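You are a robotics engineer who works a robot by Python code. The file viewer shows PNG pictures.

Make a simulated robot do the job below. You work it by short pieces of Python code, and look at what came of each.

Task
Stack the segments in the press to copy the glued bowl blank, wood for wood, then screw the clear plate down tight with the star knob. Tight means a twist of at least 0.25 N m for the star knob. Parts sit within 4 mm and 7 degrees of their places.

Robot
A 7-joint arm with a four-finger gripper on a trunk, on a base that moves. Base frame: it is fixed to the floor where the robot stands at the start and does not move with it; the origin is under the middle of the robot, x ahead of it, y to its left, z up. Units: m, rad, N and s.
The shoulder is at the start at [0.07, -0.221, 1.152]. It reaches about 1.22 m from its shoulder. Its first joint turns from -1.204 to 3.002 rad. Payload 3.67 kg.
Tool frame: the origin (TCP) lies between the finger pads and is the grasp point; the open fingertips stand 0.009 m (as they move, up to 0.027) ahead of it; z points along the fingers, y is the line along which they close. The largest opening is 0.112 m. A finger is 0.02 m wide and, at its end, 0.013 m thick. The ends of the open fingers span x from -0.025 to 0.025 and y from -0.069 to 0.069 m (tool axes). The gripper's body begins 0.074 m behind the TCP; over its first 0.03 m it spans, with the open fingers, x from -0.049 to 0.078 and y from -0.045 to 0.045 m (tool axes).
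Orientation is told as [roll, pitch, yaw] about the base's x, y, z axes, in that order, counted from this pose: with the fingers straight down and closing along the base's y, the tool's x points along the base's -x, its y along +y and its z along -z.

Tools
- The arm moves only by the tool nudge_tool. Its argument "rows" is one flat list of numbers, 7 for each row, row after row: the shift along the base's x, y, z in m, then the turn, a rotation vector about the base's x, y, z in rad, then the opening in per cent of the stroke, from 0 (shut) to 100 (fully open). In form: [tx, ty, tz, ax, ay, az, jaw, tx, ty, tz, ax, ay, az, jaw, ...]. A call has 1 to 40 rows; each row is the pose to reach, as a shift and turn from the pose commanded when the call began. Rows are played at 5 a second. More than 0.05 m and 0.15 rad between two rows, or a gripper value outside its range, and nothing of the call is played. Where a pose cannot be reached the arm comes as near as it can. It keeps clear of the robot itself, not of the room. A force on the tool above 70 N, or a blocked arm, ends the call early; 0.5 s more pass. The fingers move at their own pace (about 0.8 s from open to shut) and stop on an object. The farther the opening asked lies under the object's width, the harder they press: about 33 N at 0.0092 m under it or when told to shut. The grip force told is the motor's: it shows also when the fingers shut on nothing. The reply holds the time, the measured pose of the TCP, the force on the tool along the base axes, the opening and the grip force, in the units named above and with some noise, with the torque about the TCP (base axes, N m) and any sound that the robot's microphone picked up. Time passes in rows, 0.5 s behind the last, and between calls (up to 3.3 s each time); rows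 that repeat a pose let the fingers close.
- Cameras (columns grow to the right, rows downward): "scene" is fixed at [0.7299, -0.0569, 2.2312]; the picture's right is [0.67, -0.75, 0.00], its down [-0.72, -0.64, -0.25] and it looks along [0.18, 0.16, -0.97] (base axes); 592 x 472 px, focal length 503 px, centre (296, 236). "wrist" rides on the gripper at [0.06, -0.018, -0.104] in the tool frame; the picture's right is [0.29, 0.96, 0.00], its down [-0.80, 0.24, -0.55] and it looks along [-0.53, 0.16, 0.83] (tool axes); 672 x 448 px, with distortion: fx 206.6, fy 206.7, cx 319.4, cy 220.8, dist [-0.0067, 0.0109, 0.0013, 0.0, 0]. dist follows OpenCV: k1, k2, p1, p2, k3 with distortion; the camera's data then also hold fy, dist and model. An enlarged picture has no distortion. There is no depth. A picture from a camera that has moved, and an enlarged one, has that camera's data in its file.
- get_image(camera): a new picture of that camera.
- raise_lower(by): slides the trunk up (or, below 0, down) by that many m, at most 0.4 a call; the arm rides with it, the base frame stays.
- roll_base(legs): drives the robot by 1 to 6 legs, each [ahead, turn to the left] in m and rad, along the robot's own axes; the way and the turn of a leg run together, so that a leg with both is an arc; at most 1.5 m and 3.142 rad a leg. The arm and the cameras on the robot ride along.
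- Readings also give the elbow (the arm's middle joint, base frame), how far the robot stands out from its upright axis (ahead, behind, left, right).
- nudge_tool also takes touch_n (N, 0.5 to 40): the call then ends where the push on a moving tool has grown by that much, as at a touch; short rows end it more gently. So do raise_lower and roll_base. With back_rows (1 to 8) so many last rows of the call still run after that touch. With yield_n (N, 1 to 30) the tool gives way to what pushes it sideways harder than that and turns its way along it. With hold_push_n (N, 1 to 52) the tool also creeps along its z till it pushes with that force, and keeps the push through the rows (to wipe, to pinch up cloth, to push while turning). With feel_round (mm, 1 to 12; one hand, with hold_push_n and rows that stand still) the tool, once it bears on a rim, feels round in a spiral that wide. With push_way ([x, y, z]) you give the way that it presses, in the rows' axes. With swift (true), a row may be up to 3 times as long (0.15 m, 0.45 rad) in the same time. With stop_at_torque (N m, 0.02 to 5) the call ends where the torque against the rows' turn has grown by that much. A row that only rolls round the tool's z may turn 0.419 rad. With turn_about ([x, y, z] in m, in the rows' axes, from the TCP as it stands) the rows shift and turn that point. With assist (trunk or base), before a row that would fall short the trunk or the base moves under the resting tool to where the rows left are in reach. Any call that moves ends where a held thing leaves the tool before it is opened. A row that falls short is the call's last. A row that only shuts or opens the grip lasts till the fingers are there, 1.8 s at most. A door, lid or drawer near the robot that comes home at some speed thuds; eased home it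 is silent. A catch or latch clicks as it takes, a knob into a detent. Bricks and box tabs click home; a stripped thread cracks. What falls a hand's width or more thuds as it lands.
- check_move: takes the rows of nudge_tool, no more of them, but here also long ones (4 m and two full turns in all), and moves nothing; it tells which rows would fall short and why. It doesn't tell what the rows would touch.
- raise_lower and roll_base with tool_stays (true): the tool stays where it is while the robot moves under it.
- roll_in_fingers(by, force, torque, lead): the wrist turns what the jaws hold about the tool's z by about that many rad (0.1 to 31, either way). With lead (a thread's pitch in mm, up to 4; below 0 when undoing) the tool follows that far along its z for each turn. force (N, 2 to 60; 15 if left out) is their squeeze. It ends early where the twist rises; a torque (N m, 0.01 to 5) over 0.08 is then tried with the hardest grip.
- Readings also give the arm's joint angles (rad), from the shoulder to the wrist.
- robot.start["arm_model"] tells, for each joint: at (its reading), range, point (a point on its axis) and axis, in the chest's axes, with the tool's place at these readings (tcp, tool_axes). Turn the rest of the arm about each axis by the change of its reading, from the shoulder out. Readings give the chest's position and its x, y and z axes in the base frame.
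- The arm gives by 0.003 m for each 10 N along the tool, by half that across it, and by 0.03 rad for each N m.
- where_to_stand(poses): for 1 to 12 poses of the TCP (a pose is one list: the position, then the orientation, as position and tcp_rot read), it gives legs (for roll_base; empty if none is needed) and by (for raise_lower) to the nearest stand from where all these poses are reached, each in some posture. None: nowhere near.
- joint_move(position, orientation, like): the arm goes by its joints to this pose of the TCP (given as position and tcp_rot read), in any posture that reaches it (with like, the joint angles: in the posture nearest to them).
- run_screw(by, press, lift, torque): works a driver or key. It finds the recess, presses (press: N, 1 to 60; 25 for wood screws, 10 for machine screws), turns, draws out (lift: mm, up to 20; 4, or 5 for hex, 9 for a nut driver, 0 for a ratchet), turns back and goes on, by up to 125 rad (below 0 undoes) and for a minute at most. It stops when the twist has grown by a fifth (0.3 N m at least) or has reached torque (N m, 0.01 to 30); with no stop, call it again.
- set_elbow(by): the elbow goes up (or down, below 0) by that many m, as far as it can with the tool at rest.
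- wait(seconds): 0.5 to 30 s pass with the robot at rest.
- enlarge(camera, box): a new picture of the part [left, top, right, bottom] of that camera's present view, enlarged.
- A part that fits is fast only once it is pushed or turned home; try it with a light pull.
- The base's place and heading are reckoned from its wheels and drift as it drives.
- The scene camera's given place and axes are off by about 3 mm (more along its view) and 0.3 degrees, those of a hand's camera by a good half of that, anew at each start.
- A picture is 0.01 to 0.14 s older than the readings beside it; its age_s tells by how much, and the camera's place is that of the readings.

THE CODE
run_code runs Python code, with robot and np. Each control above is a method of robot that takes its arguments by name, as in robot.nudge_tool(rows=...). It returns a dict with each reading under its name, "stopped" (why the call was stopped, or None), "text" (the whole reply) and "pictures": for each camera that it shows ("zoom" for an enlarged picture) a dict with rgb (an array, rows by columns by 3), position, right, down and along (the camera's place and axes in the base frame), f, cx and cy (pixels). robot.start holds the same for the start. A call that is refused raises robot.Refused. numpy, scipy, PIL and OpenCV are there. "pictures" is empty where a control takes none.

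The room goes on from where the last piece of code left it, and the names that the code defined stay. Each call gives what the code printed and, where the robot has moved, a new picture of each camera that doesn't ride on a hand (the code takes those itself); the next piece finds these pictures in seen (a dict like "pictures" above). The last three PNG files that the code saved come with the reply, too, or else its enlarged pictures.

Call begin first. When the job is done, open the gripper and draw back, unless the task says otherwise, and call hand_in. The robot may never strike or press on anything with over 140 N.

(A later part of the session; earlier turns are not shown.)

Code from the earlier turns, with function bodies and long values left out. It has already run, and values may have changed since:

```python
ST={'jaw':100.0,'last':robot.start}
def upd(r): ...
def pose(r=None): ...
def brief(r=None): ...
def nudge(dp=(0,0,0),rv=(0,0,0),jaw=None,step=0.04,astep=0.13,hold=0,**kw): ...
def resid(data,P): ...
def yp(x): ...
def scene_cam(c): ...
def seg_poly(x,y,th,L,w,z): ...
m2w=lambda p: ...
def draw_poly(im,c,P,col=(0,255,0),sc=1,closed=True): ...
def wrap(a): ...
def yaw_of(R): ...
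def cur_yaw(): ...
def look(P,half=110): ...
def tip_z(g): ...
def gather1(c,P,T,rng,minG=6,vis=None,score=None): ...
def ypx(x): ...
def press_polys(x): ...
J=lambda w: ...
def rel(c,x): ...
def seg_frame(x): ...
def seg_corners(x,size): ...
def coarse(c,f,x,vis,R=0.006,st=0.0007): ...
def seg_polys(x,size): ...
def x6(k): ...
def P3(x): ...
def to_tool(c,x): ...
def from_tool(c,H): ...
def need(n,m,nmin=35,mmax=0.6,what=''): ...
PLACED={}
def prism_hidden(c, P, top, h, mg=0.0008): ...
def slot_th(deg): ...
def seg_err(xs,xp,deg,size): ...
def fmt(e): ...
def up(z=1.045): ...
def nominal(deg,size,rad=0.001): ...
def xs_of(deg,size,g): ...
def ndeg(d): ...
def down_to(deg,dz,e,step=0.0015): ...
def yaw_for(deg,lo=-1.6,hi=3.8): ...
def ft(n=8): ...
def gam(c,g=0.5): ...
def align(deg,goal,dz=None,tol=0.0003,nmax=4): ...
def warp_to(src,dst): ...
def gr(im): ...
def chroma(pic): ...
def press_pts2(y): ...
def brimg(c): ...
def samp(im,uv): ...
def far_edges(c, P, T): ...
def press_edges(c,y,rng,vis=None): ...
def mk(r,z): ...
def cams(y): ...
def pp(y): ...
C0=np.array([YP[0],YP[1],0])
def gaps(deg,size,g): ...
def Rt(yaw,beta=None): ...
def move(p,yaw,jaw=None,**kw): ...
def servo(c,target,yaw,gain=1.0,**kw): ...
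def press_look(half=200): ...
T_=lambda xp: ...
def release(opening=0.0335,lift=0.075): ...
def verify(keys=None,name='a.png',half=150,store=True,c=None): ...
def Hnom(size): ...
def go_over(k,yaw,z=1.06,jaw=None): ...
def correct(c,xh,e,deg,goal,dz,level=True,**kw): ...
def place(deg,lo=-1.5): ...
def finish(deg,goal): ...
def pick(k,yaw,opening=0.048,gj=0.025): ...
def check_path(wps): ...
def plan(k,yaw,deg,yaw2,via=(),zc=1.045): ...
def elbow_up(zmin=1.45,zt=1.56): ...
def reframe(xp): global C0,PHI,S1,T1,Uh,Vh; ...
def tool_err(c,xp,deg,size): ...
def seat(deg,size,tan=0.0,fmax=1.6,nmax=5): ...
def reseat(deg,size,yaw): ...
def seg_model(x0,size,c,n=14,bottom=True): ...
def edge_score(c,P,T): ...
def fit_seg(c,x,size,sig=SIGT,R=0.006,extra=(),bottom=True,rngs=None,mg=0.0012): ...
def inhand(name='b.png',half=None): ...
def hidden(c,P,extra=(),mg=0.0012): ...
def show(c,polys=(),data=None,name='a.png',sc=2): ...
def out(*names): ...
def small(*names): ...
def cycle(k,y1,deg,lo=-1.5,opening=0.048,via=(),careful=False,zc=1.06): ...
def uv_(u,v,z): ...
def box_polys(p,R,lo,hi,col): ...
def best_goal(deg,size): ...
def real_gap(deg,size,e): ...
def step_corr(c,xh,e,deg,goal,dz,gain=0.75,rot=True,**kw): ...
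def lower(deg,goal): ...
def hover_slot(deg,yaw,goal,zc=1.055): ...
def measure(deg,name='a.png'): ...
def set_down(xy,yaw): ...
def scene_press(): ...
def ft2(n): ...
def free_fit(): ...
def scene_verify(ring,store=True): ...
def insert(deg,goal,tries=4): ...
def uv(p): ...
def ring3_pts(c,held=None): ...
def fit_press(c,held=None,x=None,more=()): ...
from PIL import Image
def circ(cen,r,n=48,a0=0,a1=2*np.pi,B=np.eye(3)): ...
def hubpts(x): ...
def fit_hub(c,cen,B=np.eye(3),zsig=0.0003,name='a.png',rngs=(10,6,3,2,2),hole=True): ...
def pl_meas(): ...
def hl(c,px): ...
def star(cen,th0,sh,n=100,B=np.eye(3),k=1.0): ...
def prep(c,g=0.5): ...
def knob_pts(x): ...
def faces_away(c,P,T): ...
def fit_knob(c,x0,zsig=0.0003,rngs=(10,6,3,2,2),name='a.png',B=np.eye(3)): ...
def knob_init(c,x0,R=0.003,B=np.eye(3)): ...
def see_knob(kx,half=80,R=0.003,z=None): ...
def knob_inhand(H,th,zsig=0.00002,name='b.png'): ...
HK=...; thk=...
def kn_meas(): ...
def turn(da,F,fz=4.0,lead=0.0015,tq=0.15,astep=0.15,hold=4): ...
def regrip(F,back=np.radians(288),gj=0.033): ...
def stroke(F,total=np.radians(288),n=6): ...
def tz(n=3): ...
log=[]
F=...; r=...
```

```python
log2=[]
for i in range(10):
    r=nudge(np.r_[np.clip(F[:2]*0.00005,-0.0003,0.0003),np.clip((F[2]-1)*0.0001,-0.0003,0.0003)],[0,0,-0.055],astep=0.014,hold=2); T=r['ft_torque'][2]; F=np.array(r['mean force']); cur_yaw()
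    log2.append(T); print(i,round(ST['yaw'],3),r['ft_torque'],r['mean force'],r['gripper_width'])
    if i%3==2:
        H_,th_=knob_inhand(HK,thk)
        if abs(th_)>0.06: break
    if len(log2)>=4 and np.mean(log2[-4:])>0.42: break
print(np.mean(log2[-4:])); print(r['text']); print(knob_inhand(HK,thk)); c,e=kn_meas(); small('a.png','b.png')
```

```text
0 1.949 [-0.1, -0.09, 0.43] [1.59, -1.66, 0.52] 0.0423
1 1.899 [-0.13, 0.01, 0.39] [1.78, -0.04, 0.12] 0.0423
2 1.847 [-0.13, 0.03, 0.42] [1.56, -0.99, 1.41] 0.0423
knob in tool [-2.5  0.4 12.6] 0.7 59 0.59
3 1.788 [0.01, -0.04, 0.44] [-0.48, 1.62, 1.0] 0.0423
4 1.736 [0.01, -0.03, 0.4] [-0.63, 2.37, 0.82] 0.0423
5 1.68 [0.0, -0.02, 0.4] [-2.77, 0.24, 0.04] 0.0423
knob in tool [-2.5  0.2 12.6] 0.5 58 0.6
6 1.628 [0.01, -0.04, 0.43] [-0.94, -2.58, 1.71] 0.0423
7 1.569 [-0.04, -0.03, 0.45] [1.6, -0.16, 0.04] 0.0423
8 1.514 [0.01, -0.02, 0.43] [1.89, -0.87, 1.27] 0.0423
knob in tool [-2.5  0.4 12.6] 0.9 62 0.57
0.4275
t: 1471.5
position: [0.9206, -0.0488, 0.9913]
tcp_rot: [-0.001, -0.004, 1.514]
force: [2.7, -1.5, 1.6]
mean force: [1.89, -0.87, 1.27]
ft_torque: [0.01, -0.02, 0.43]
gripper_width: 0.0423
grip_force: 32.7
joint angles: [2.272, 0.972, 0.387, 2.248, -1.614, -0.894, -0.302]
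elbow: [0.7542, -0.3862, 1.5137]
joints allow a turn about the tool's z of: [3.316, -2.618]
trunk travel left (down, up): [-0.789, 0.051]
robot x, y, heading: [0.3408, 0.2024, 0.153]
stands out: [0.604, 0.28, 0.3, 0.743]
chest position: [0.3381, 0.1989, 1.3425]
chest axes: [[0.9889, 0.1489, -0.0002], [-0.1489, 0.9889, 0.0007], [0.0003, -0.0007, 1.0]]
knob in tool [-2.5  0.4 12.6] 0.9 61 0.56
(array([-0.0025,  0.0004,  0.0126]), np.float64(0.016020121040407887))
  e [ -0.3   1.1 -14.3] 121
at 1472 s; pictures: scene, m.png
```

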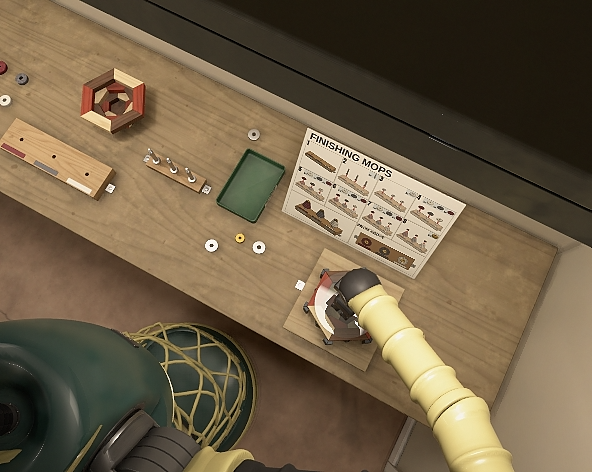

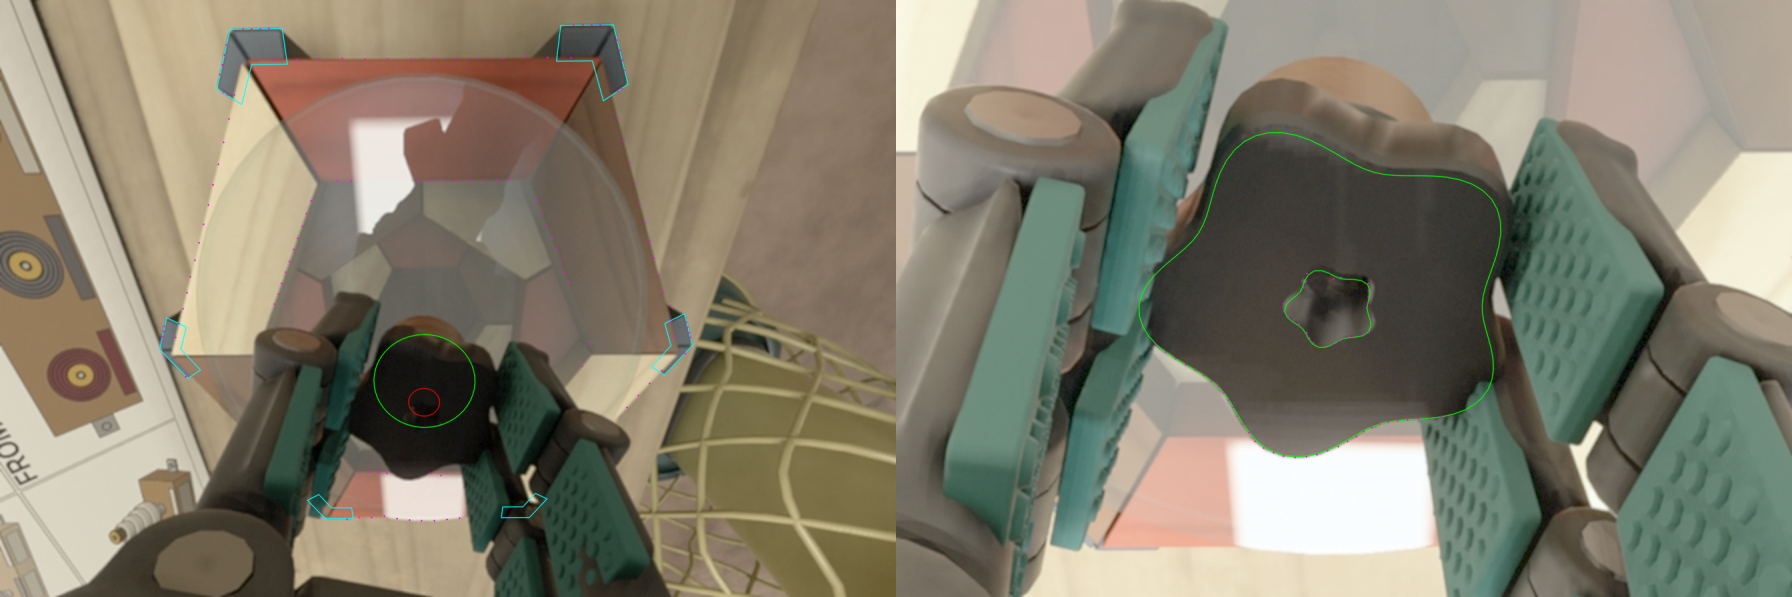

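```python
r=nudge(jaw=J(0.066),hold=4); brief()
p,R=pose(); c=look(p+R@HK,90); k0,n,m=fit_knob(c,knob_init(c,np.r_[c['tp']+c['tR']@HK,cur_yaw()+0.016],0.002),rngs=(3,2,2),zsig=0.00002,name='b.png'); print(k0,n,m)
upd(robot.wait(seconds=8))
c=look(k0[:3],90); k1,n,m=fit_knob(c,k0,rngs=(3,2,2),zsig=0.00002,name='b.png'); print(k1,n,m)
nudge([0,0,0.025],step=0.005); nudge([0,0,0.03],step=0.015,jaw=J(0.10),hold=4); brief()
c,E=verify([k for k in PLACED if k[0]==2],half=190,store=False); out('a.png')
```

```text
t 1472.9 p [0.9203, -0.0492, 0.9914] rot [-0.004, -0.004, 1.501] F [0.2, -0.5, 0.4] T [0.02, 0.01, 0.02] w 0.0661 g 0.0 q [2.27, 0.97, 0.39, 2.25, -1.61, -0.89, -0.29] stop None
[ 0.9204 -0.0468  0.9781  1.5302] 59 0.5671443051131595
[ 0.9203 -0.0467  0.9781  1.5307] 61 0.6057350797328325
t 1483.6 p [0.9221, -0.0487, 1.0462] rot [-0.003, -0.007, 1.502] F [-0.5, 1.5, -0.8] T [0.05, -0.05, 0.0] w 0.1 g 0.0 q [2.39, 1.0, 0.39, 2.27, -1.51, -0.98, -0.35] stop None
press [-0.3  0.3 -0.6 -0.3] 161 0.2
  (2, 90) rl2 rad 1.3 tan 0.1 dz 0.0 mm, -0.1 deg [13, 14, 14, 14] 0.24
  (2, 30) wl1 rad 1.6 tan 1.4 dz 0.0 mm, 0.1 deg [1, 14, 12, 1] 0.1
  (2, -30) ml2 rad 1.4 tan 0.0 dz 0.0 mm, -0.3 deg [10, 4, 14, 14] 0.18
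  (2, -90) rl1 rad 1.2 tan 1.2 dz 0.0 mm, -0.1 deg [14, 14, 9, 4] 0.35
  (2, -150) wl2 rad 1.3 tan -1.3 dz 0.1 mm, -0.3 deg [13, 9, 13, 14] 0.48
  (2, 150) ml1 rad 0.7 tan -0.5 dz 0.0 mm, -0.3 deg [13, 14, 14, 14] 0.3
at 1484 s; pictures: scene, a.png
```

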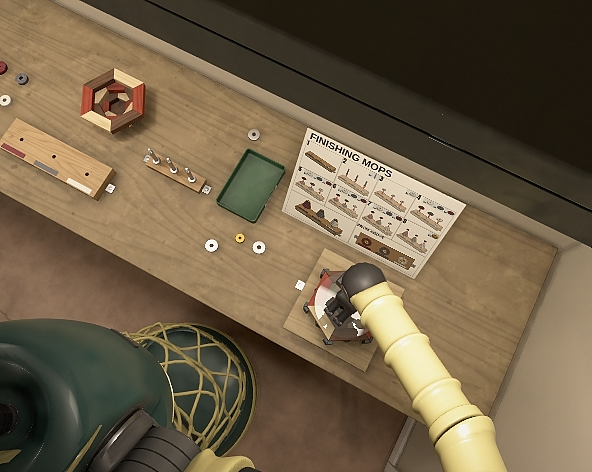

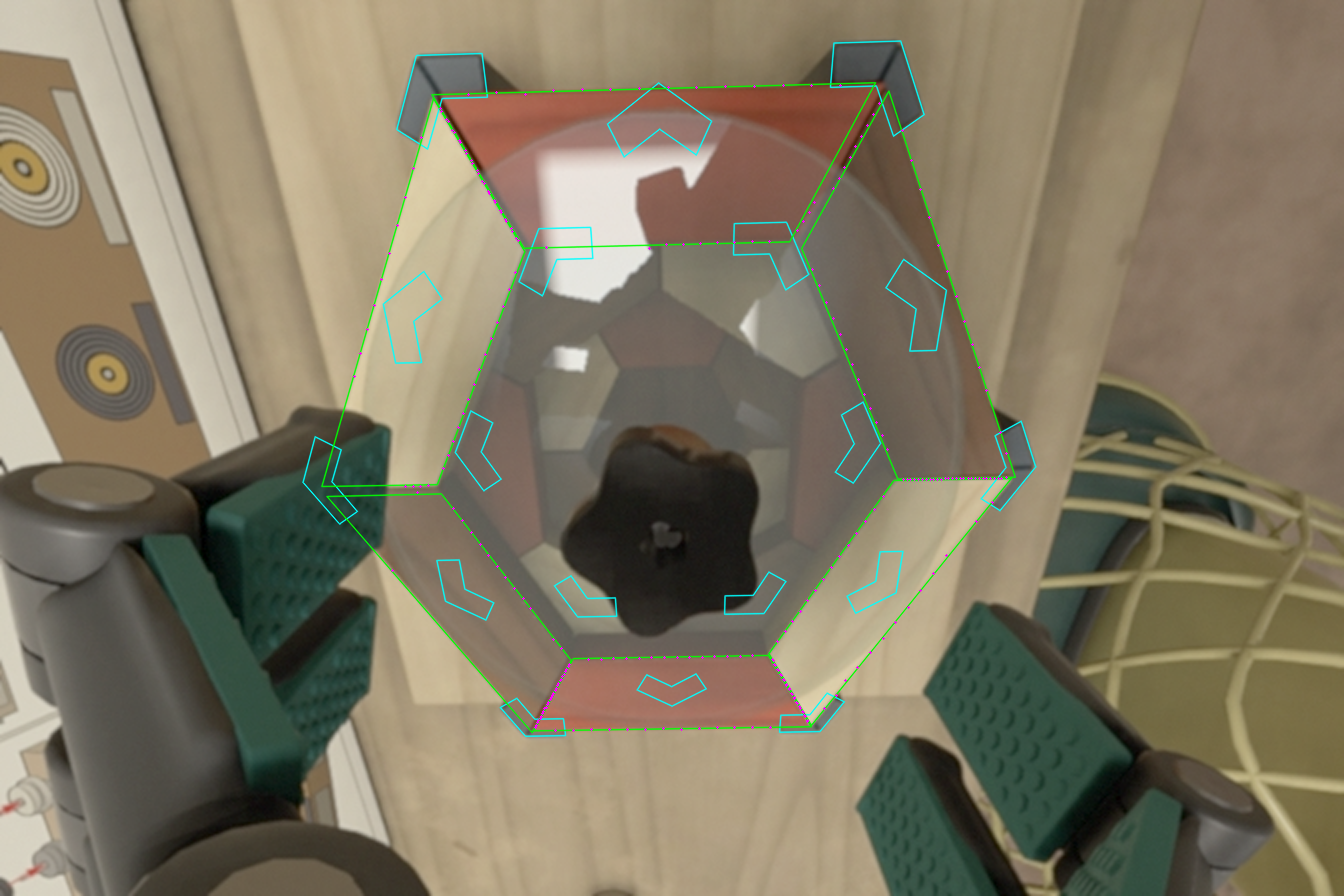

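```python
up(1.12); move(uv_(-0.50,0.82,1.14),0.3,jaw=100); brief(); print(uv(ST['last']['elbow']))
a=robot.enlarge(camera='scene',box=[62,50,162,150])['pictures']['zoom']['rgb']
b=robot.enlarge(camera='scene',box=[296,253,396,353])['pictures']['zoom']['rgb']
Image.fromarray(np.hstack([a,b])).save('s.png')
now=robot.get_image(camera='scene')['pictures']['scene']['rgb']
Image.fromarray(np.hstack([robot.start['pictures']['scene']['rgb'],now])).resize((1776,708),Image.LANCZOS).save('t.png')
c=look(C0+[0,0,0.9],130) if False else None
```

```text
t 1487.5 p [0.9159, -0.2853, 1.1416] rot [-0.002, 0.007, 0.299] F [0.2, 0.9, -0.9] T [-0.02, 0.01, 0.01] w 0.112 g 0.1 q [2.68, 1.75, 0.62, 2.13, -1.63, -1.8, 0.3] stop None
[-0.626  0.367  1.261]
at 1487 s; pictures: scene, s.png, t.png
```

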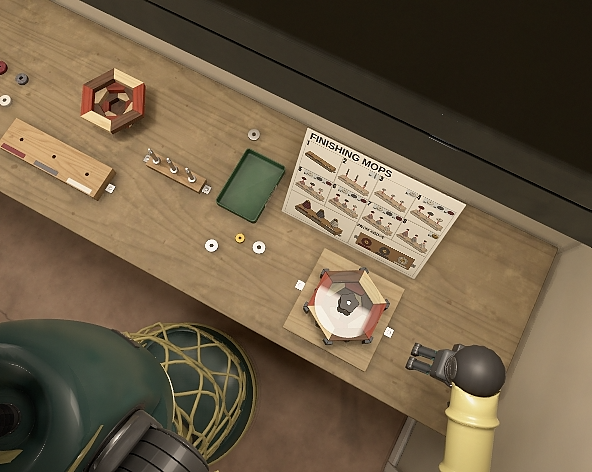

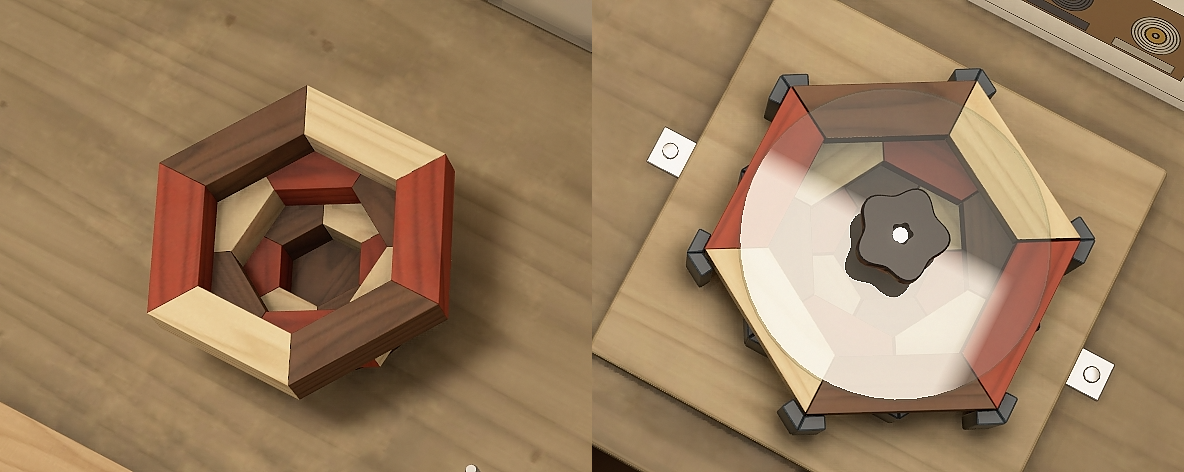

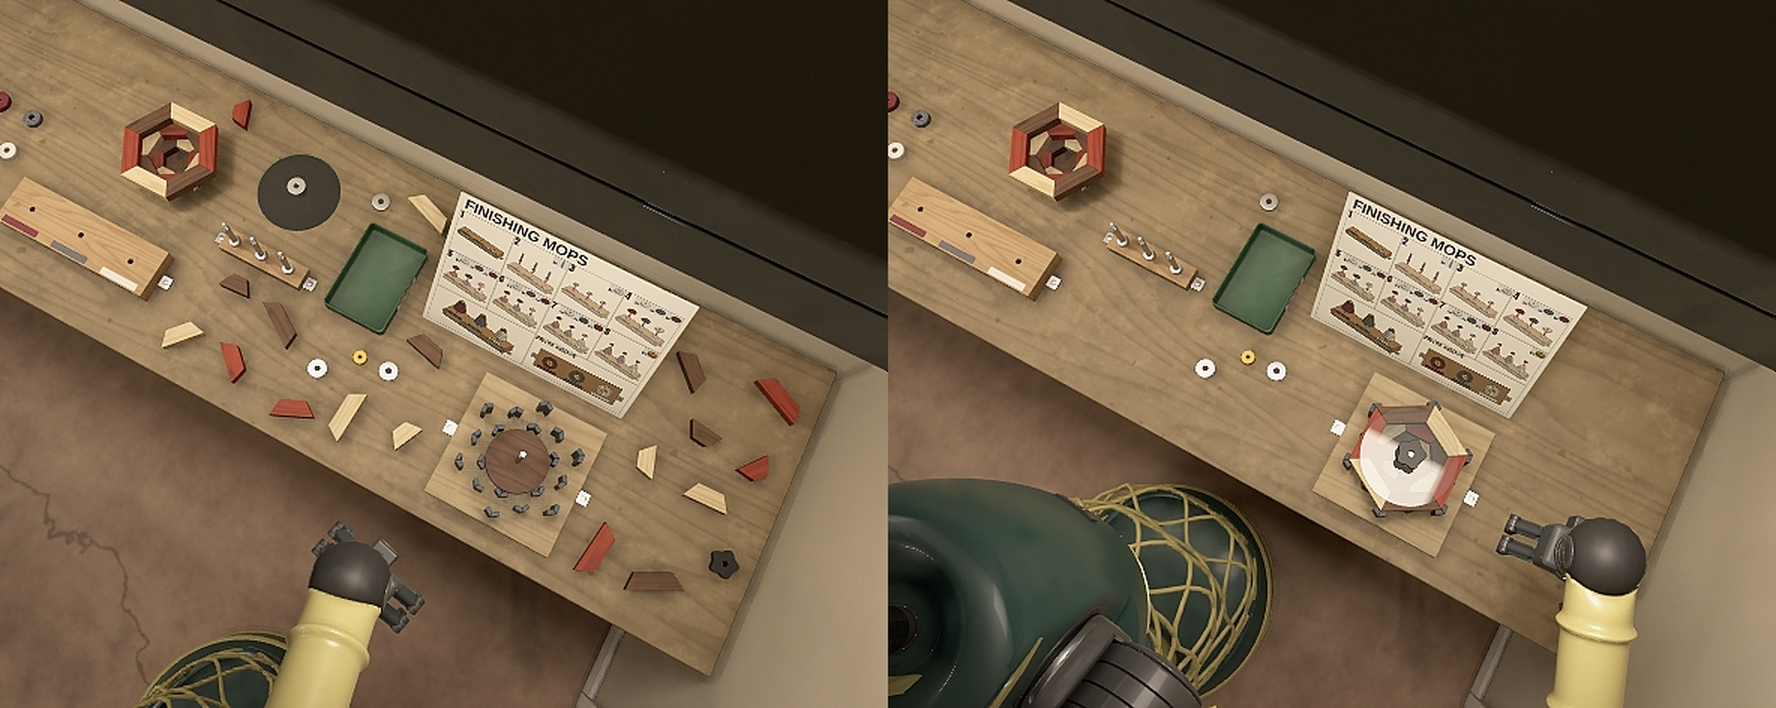

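Request:
hand_in()

```text
Handed in.
```

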